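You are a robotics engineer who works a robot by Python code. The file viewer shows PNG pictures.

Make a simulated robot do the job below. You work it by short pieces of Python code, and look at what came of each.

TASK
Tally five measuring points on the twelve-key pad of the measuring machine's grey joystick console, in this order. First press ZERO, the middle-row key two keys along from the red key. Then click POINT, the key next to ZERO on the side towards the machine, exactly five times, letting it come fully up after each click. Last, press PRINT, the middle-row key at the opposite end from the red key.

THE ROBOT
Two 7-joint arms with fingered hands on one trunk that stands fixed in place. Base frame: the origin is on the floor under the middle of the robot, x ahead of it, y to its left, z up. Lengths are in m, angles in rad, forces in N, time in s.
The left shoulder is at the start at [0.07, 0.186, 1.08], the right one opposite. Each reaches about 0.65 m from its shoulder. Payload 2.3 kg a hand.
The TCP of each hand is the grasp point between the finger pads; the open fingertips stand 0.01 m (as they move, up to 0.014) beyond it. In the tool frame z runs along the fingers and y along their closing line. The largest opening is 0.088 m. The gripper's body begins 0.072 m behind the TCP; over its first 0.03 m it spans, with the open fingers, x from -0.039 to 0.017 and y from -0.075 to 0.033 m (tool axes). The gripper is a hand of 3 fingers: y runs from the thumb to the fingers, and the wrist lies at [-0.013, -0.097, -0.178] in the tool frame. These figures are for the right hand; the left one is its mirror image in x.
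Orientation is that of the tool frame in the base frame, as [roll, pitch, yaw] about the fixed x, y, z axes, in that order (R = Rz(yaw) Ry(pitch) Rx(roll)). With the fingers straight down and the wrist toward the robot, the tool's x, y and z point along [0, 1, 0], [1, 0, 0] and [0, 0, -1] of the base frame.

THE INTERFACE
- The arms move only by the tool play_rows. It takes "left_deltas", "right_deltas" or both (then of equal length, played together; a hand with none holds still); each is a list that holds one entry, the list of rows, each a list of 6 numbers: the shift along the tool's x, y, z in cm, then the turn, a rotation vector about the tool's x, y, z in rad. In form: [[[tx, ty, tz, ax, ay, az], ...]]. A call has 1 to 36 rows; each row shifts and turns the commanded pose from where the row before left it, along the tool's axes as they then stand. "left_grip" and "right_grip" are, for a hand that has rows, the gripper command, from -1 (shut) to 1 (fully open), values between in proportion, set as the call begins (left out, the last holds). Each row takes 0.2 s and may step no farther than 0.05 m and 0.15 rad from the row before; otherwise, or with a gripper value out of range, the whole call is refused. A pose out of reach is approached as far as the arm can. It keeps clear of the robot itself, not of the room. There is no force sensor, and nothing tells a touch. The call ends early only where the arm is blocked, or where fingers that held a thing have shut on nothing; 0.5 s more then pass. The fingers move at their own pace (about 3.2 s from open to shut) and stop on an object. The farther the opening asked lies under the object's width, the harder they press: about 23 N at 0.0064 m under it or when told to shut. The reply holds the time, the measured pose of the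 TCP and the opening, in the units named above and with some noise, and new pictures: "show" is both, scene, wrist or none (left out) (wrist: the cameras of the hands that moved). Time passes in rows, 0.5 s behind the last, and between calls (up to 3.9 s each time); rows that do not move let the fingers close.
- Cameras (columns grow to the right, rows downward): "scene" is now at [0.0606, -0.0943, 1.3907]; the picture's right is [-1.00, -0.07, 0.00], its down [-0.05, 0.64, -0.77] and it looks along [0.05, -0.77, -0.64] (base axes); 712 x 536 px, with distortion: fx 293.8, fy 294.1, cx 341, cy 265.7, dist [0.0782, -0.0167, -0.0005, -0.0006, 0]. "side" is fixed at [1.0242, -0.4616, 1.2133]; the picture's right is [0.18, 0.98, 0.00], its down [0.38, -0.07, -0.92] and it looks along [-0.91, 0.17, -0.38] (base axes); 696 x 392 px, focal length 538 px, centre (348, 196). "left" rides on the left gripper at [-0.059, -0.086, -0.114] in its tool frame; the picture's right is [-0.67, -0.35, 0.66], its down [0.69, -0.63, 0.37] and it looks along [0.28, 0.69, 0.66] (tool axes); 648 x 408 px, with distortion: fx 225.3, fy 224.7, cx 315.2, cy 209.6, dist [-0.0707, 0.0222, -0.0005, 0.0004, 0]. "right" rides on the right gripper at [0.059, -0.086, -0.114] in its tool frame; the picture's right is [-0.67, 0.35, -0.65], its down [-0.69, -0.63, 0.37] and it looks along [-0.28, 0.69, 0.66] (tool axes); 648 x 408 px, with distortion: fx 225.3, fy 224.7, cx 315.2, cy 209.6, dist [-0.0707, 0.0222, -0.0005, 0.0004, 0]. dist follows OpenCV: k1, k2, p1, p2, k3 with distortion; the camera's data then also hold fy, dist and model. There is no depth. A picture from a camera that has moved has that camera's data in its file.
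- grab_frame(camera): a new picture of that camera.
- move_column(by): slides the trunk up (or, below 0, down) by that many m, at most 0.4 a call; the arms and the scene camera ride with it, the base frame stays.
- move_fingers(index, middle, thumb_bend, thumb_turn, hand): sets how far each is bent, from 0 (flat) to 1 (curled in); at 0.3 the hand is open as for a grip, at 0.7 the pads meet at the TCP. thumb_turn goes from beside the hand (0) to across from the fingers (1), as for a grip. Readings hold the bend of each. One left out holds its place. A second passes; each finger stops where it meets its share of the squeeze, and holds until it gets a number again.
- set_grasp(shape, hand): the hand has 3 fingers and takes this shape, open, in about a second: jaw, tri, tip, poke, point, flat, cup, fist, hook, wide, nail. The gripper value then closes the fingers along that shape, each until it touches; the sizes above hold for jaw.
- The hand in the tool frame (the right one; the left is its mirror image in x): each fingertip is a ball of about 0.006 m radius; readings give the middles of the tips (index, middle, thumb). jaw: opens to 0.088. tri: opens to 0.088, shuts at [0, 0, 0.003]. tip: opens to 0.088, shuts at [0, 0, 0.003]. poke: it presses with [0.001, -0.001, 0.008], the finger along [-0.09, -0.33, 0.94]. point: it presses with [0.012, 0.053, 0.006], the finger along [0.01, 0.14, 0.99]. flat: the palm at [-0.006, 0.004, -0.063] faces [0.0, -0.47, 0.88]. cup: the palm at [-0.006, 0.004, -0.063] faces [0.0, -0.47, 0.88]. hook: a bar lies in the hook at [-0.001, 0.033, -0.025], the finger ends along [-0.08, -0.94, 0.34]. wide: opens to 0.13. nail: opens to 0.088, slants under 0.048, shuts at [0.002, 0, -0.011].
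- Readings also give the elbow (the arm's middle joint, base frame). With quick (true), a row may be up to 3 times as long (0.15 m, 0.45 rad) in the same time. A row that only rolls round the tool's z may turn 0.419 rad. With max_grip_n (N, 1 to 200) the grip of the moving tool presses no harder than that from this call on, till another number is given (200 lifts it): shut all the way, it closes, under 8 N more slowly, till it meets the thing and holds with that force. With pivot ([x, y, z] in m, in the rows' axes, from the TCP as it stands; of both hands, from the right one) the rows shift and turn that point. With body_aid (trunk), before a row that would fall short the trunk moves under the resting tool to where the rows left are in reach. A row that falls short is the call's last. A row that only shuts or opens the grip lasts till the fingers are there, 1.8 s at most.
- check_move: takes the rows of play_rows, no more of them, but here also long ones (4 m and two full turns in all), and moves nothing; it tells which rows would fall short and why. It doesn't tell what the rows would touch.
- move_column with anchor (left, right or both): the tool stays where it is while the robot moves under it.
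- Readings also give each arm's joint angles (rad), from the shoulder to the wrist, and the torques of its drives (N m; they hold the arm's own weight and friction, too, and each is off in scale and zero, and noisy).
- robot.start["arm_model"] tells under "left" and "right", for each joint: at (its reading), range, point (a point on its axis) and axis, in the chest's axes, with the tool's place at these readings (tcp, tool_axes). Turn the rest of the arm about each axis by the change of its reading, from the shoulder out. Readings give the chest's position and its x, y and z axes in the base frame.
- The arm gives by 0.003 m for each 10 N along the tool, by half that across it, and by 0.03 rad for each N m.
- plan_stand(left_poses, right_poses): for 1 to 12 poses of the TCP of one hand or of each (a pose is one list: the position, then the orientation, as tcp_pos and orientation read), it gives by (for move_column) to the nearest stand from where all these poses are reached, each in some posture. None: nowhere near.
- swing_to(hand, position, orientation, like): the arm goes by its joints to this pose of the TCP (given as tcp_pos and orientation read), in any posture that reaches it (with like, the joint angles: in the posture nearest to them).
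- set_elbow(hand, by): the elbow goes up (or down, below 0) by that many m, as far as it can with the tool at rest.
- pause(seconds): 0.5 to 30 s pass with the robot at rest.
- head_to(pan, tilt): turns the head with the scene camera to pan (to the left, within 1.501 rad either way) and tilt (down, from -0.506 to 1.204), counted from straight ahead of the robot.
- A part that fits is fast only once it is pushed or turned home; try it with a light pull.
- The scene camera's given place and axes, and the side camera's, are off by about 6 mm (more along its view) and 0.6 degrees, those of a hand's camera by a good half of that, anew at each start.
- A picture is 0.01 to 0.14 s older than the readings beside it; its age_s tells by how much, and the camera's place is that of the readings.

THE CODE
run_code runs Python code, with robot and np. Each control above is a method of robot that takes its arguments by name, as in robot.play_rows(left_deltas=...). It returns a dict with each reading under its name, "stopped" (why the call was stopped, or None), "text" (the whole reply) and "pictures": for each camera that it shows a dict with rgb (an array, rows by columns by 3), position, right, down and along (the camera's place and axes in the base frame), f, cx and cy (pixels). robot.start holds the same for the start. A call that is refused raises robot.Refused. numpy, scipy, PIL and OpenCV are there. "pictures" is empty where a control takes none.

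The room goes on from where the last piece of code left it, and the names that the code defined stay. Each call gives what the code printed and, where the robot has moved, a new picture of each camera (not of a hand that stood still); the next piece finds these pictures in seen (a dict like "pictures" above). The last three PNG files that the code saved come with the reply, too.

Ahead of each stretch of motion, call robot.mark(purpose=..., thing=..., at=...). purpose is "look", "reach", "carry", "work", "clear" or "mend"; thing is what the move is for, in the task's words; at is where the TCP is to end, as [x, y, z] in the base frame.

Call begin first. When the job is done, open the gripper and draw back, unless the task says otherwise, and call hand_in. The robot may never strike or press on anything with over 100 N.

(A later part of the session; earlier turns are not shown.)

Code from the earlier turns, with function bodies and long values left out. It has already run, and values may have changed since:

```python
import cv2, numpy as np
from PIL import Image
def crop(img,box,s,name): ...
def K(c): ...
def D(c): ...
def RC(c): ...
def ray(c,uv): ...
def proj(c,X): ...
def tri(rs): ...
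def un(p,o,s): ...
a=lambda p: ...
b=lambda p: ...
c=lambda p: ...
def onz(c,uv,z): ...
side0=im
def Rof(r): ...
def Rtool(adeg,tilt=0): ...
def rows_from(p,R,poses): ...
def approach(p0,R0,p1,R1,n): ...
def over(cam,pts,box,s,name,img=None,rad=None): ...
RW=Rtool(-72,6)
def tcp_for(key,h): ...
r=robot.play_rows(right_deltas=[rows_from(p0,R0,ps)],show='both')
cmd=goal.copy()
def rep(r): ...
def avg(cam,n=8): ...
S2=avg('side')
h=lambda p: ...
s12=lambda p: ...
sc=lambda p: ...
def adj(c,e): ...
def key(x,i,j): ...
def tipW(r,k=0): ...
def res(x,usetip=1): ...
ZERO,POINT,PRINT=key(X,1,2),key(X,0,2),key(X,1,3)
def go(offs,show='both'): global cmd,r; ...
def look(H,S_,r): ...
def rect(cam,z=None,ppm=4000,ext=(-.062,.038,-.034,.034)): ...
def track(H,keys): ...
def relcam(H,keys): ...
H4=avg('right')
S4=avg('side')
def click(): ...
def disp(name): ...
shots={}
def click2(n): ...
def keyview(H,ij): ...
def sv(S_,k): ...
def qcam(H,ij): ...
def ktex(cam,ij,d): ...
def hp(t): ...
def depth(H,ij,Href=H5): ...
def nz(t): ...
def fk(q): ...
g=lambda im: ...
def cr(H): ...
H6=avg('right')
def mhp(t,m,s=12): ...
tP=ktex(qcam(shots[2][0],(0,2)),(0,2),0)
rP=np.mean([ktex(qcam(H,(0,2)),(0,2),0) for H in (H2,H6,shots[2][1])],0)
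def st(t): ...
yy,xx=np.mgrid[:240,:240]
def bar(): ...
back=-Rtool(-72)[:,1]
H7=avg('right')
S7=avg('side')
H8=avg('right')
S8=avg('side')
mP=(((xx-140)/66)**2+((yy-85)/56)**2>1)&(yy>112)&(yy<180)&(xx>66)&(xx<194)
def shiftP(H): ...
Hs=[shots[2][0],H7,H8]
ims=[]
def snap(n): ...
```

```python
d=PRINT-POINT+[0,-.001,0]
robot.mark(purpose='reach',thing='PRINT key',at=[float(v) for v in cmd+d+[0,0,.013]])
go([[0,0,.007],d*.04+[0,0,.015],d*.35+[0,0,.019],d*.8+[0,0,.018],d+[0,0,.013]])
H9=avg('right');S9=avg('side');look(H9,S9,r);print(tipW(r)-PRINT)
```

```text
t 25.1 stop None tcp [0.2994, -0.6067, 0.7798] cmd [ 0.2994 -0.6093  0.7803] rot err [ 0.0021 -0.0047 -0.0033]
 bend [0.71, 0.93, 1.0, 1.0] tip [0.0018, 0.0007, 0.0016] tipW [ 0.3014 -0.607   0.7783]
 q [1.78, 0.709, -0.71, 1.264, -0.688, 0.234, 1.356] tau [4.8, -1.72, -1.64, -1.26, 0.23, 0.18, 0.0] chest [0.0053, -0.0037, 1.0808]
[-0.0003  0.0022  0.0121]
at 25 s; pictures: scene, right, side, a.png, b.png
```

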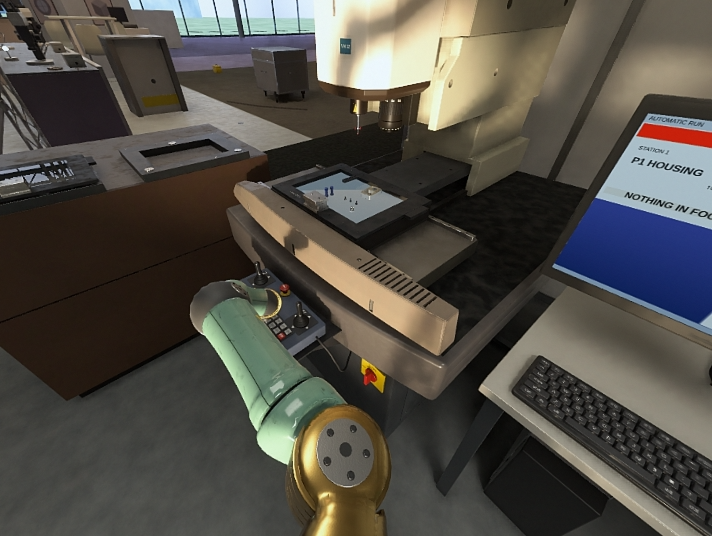

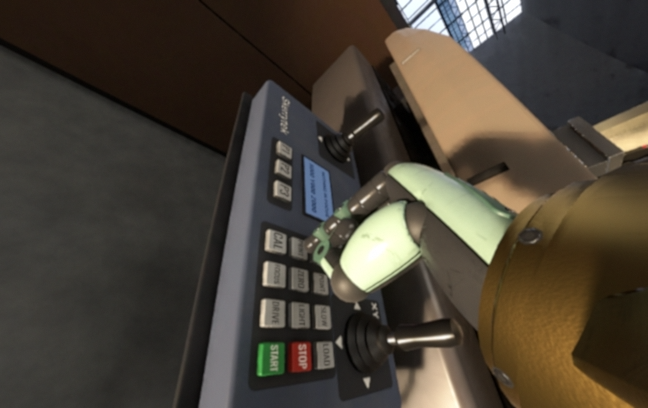

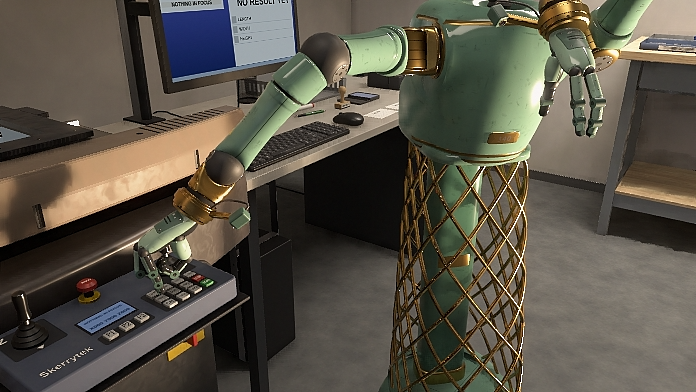

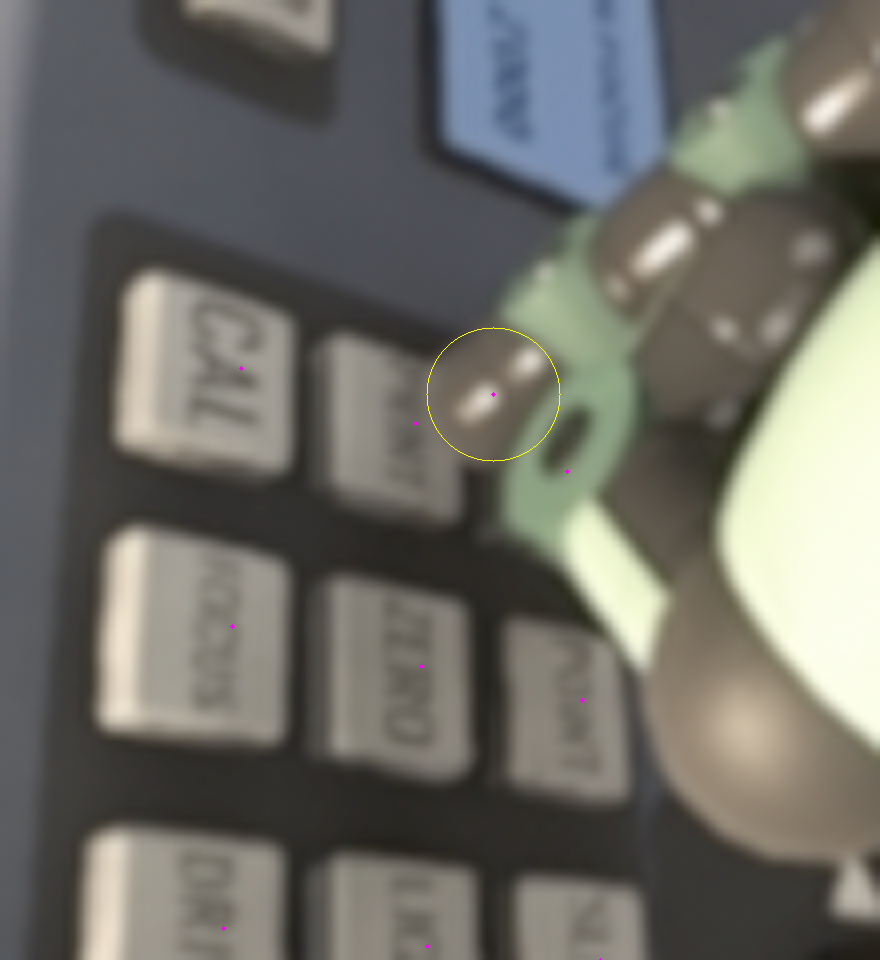

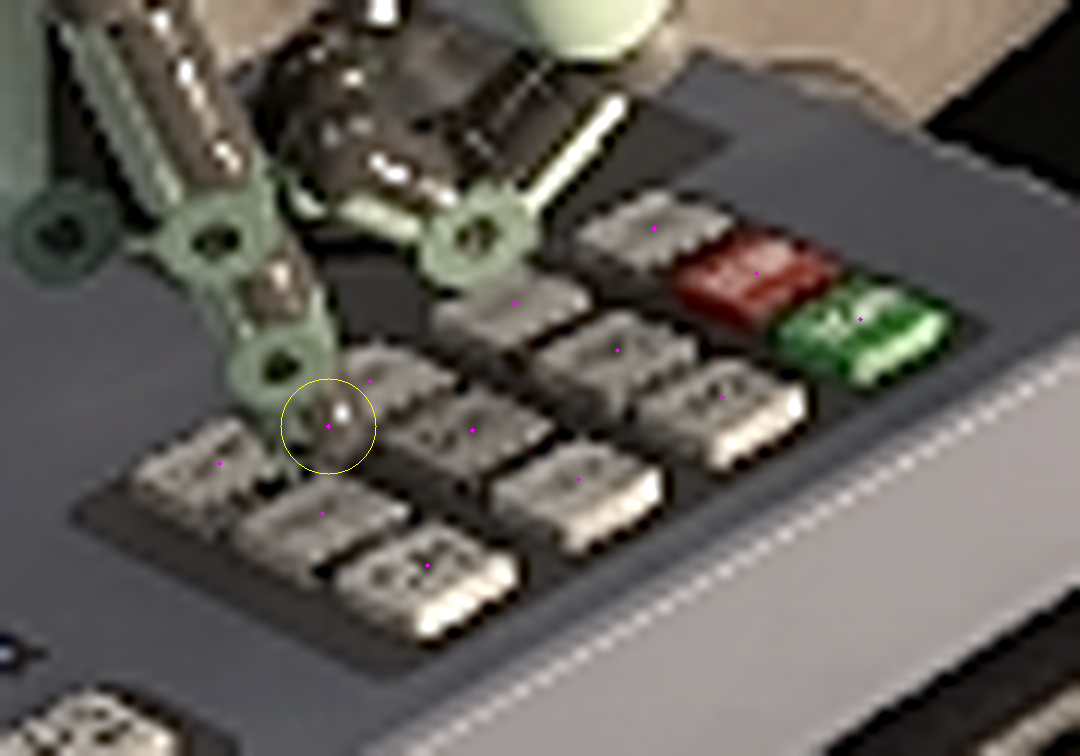

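```python
robot.mark(purpose='work',thing='PRINT key',at=[float(v) for v in cmd+[0,0,-.0125]])
go([[0,0,-z] for z in (.005,.0095,.0125)]);disp('a.png');print(depth(r['pictures']['right'],(1,3),H6))
```

```text
t 26.2 stop None tcp [0.3005, -0.6062, 0.7706] cmd [ 0.2994 -0.6093  0.7678] rot err [ 0.0001 -0.0025 -0.0051]
 bend [0.71, 0.93, 1.0, 1.0] tip [0.0017, -0.0007, 0.0028] tipW [ 0.302  -0.6053  0.7677]
 q [1.719, 0.724, -0.67, 1.211, -0.672, 0.23, 1.358] tau [1.72, 0.24, 0.41, 0.27, -0.19, -0.33, -0.06] chest [0.0032, -0.001, 1.0803]
[(1.8, 0.65), (2.2, 0.97)]
at 26 s; pictures: scene, right, side, a.png
```

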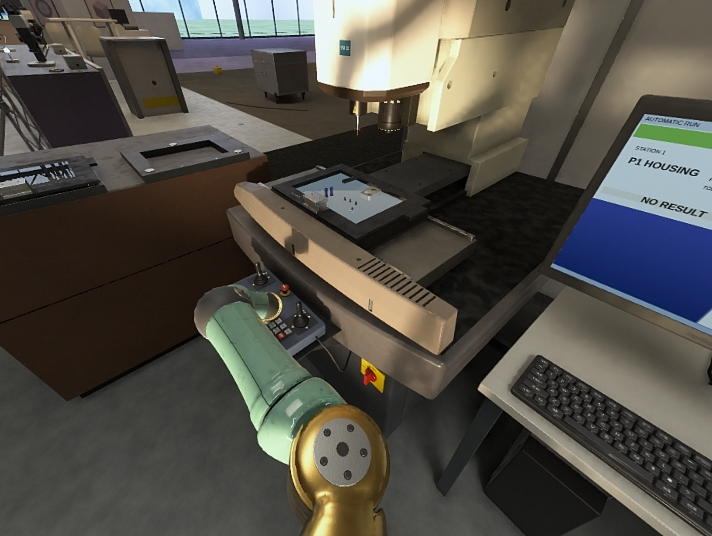

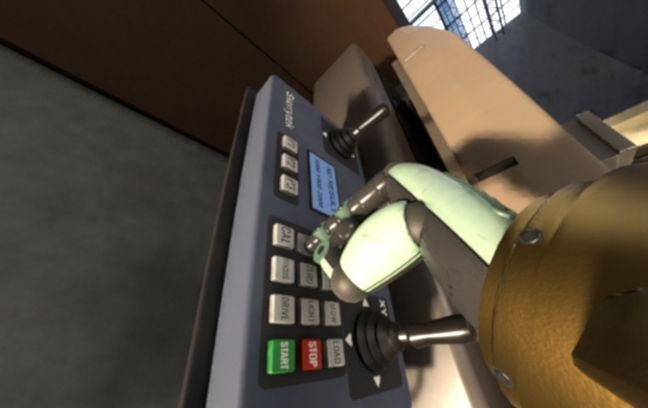

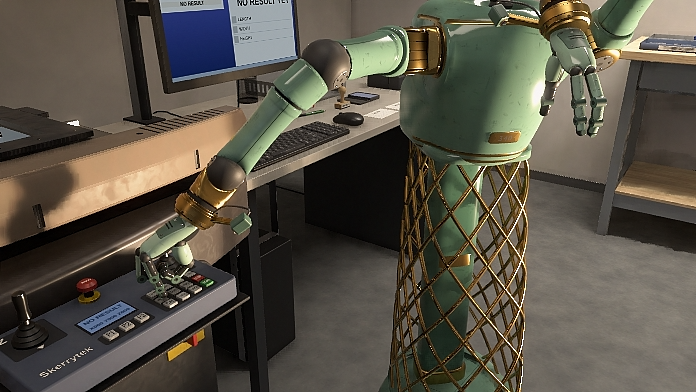

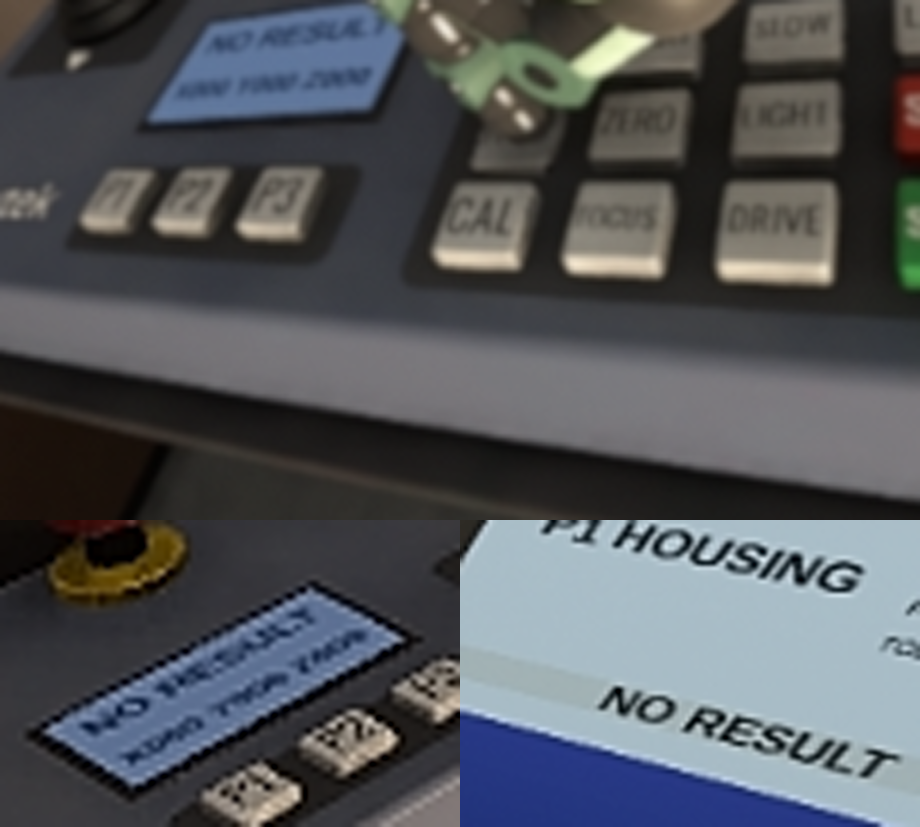

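```python
offs=[[0,0,.008],[0,.002,.028],[.002,.012,.058],[.005,.032,.088],[.008,.058,.112],[.01,.082,.127],[.01,.095,.133]]
print(robot.check_move(right_deltas=[rows_from(cmd,RW,[(cmd+np.array(o),RW) for o in offs])])['text'])
robot.mark(purpose='clear',thing='joystick console',at=[float(v) for v in cmd+offs[-1]])
go(offs)
r=robot.set_grasp(shape='jaw',hand='right');print(r['right_grip_width'],r['right_tcp_pos'])
SE=avg('side')
Image.fromarray(np.vstack([cv2.resize(i[222:345,0:260],None,fx=4,fy=4,interpolation=cv2.INTER_CUBIC) for i in (side0,SE['rgb'])])).save('a.png')
```

```text
every row is in reach
right fingertips at the last pose, as now bent (base frame): [[0.309, -0.511, 0.899], [0.298, -0.508, 0.94], [0.31, -0.504, 0.935]]
t 28.1 stop None tcp [0.3055, -0.5138, 0.9011] cmd [ 0.3094 -0.5143  0.9008] rot err [ 0.0021 -0.0047 -0.0033]
 bend [0.71, 0.93, 1.0, 1.0] tip [0.0017, 0.0005, 0.0028] tipW [ 0.3073 -0.514   0.8984]
 q [2.295, 0.213, -0.962, 1.941, -0.721, 0.248, 1.368] tau [4.91, -2.16, -1.28, -1.71, 0.06, 0.03, 0.0] chest [0.0053, -0.0029, 1.0804]
0.0781 [0.3057, -0.5139, 0.9008]
at 29 s; pictures: scene, right, side, a.png
```

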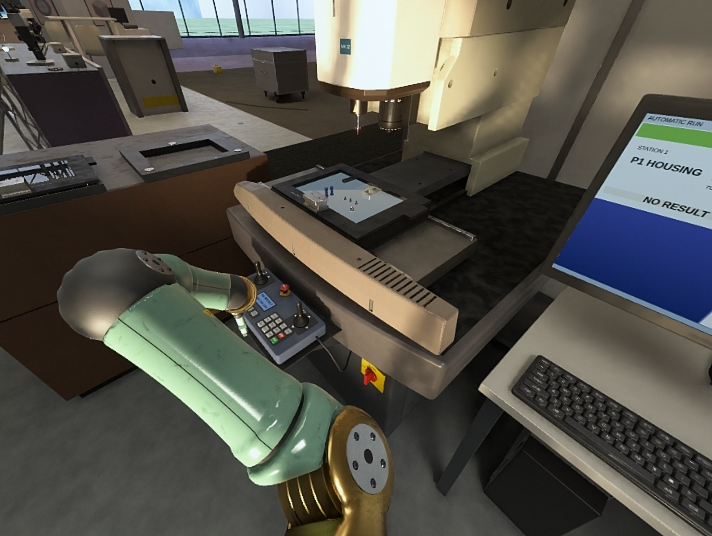

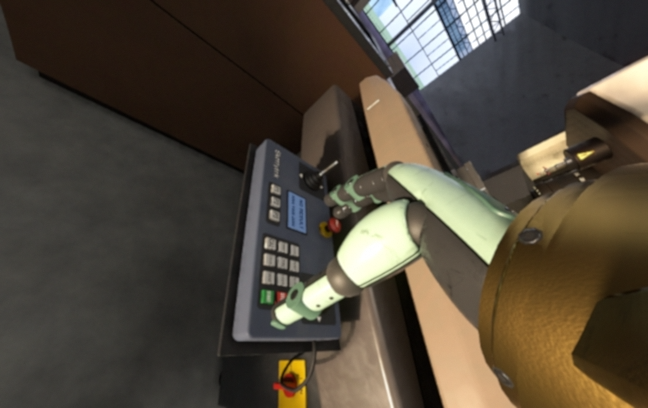

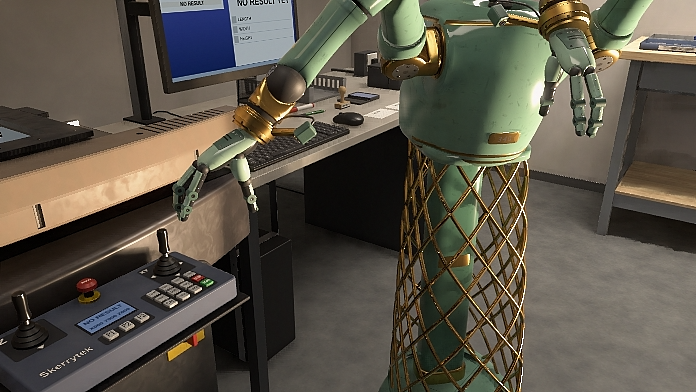

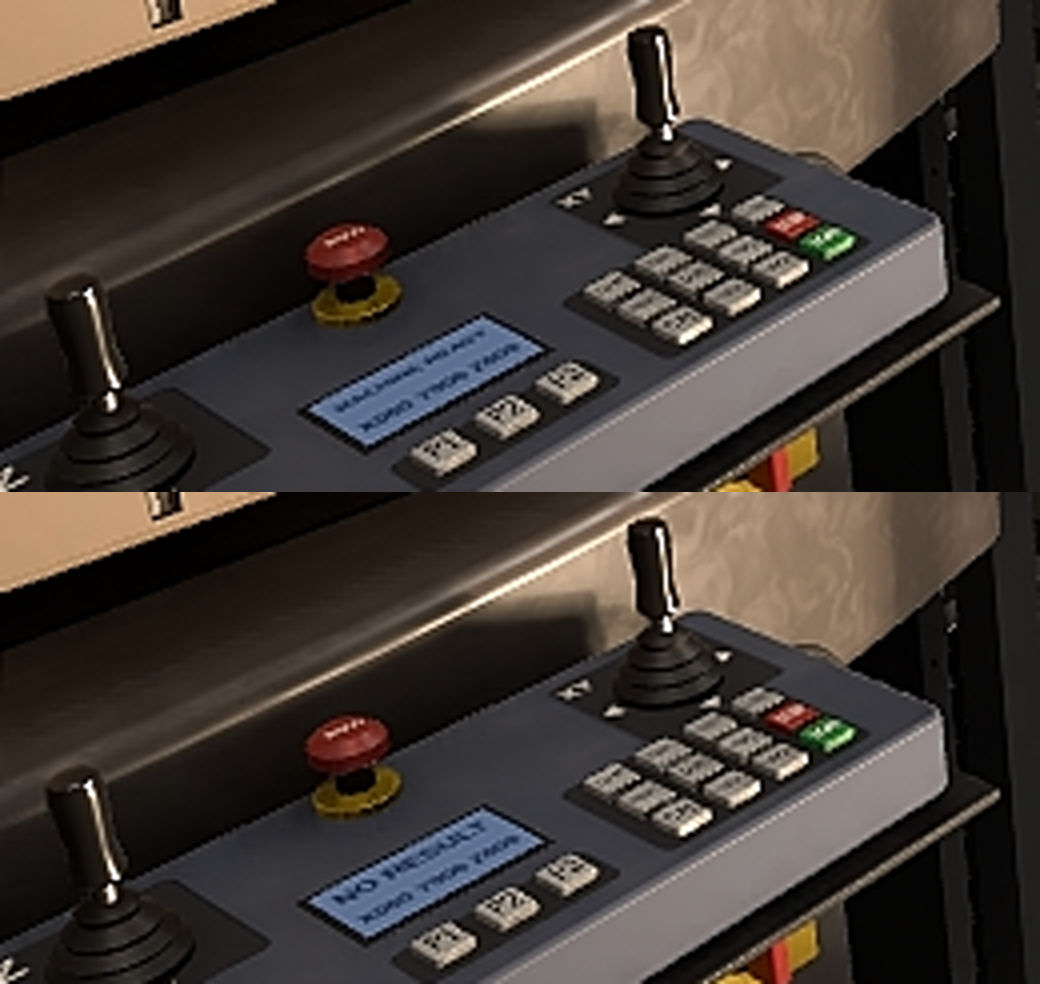

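Request:
hand_in()

```text
Handed in.
```

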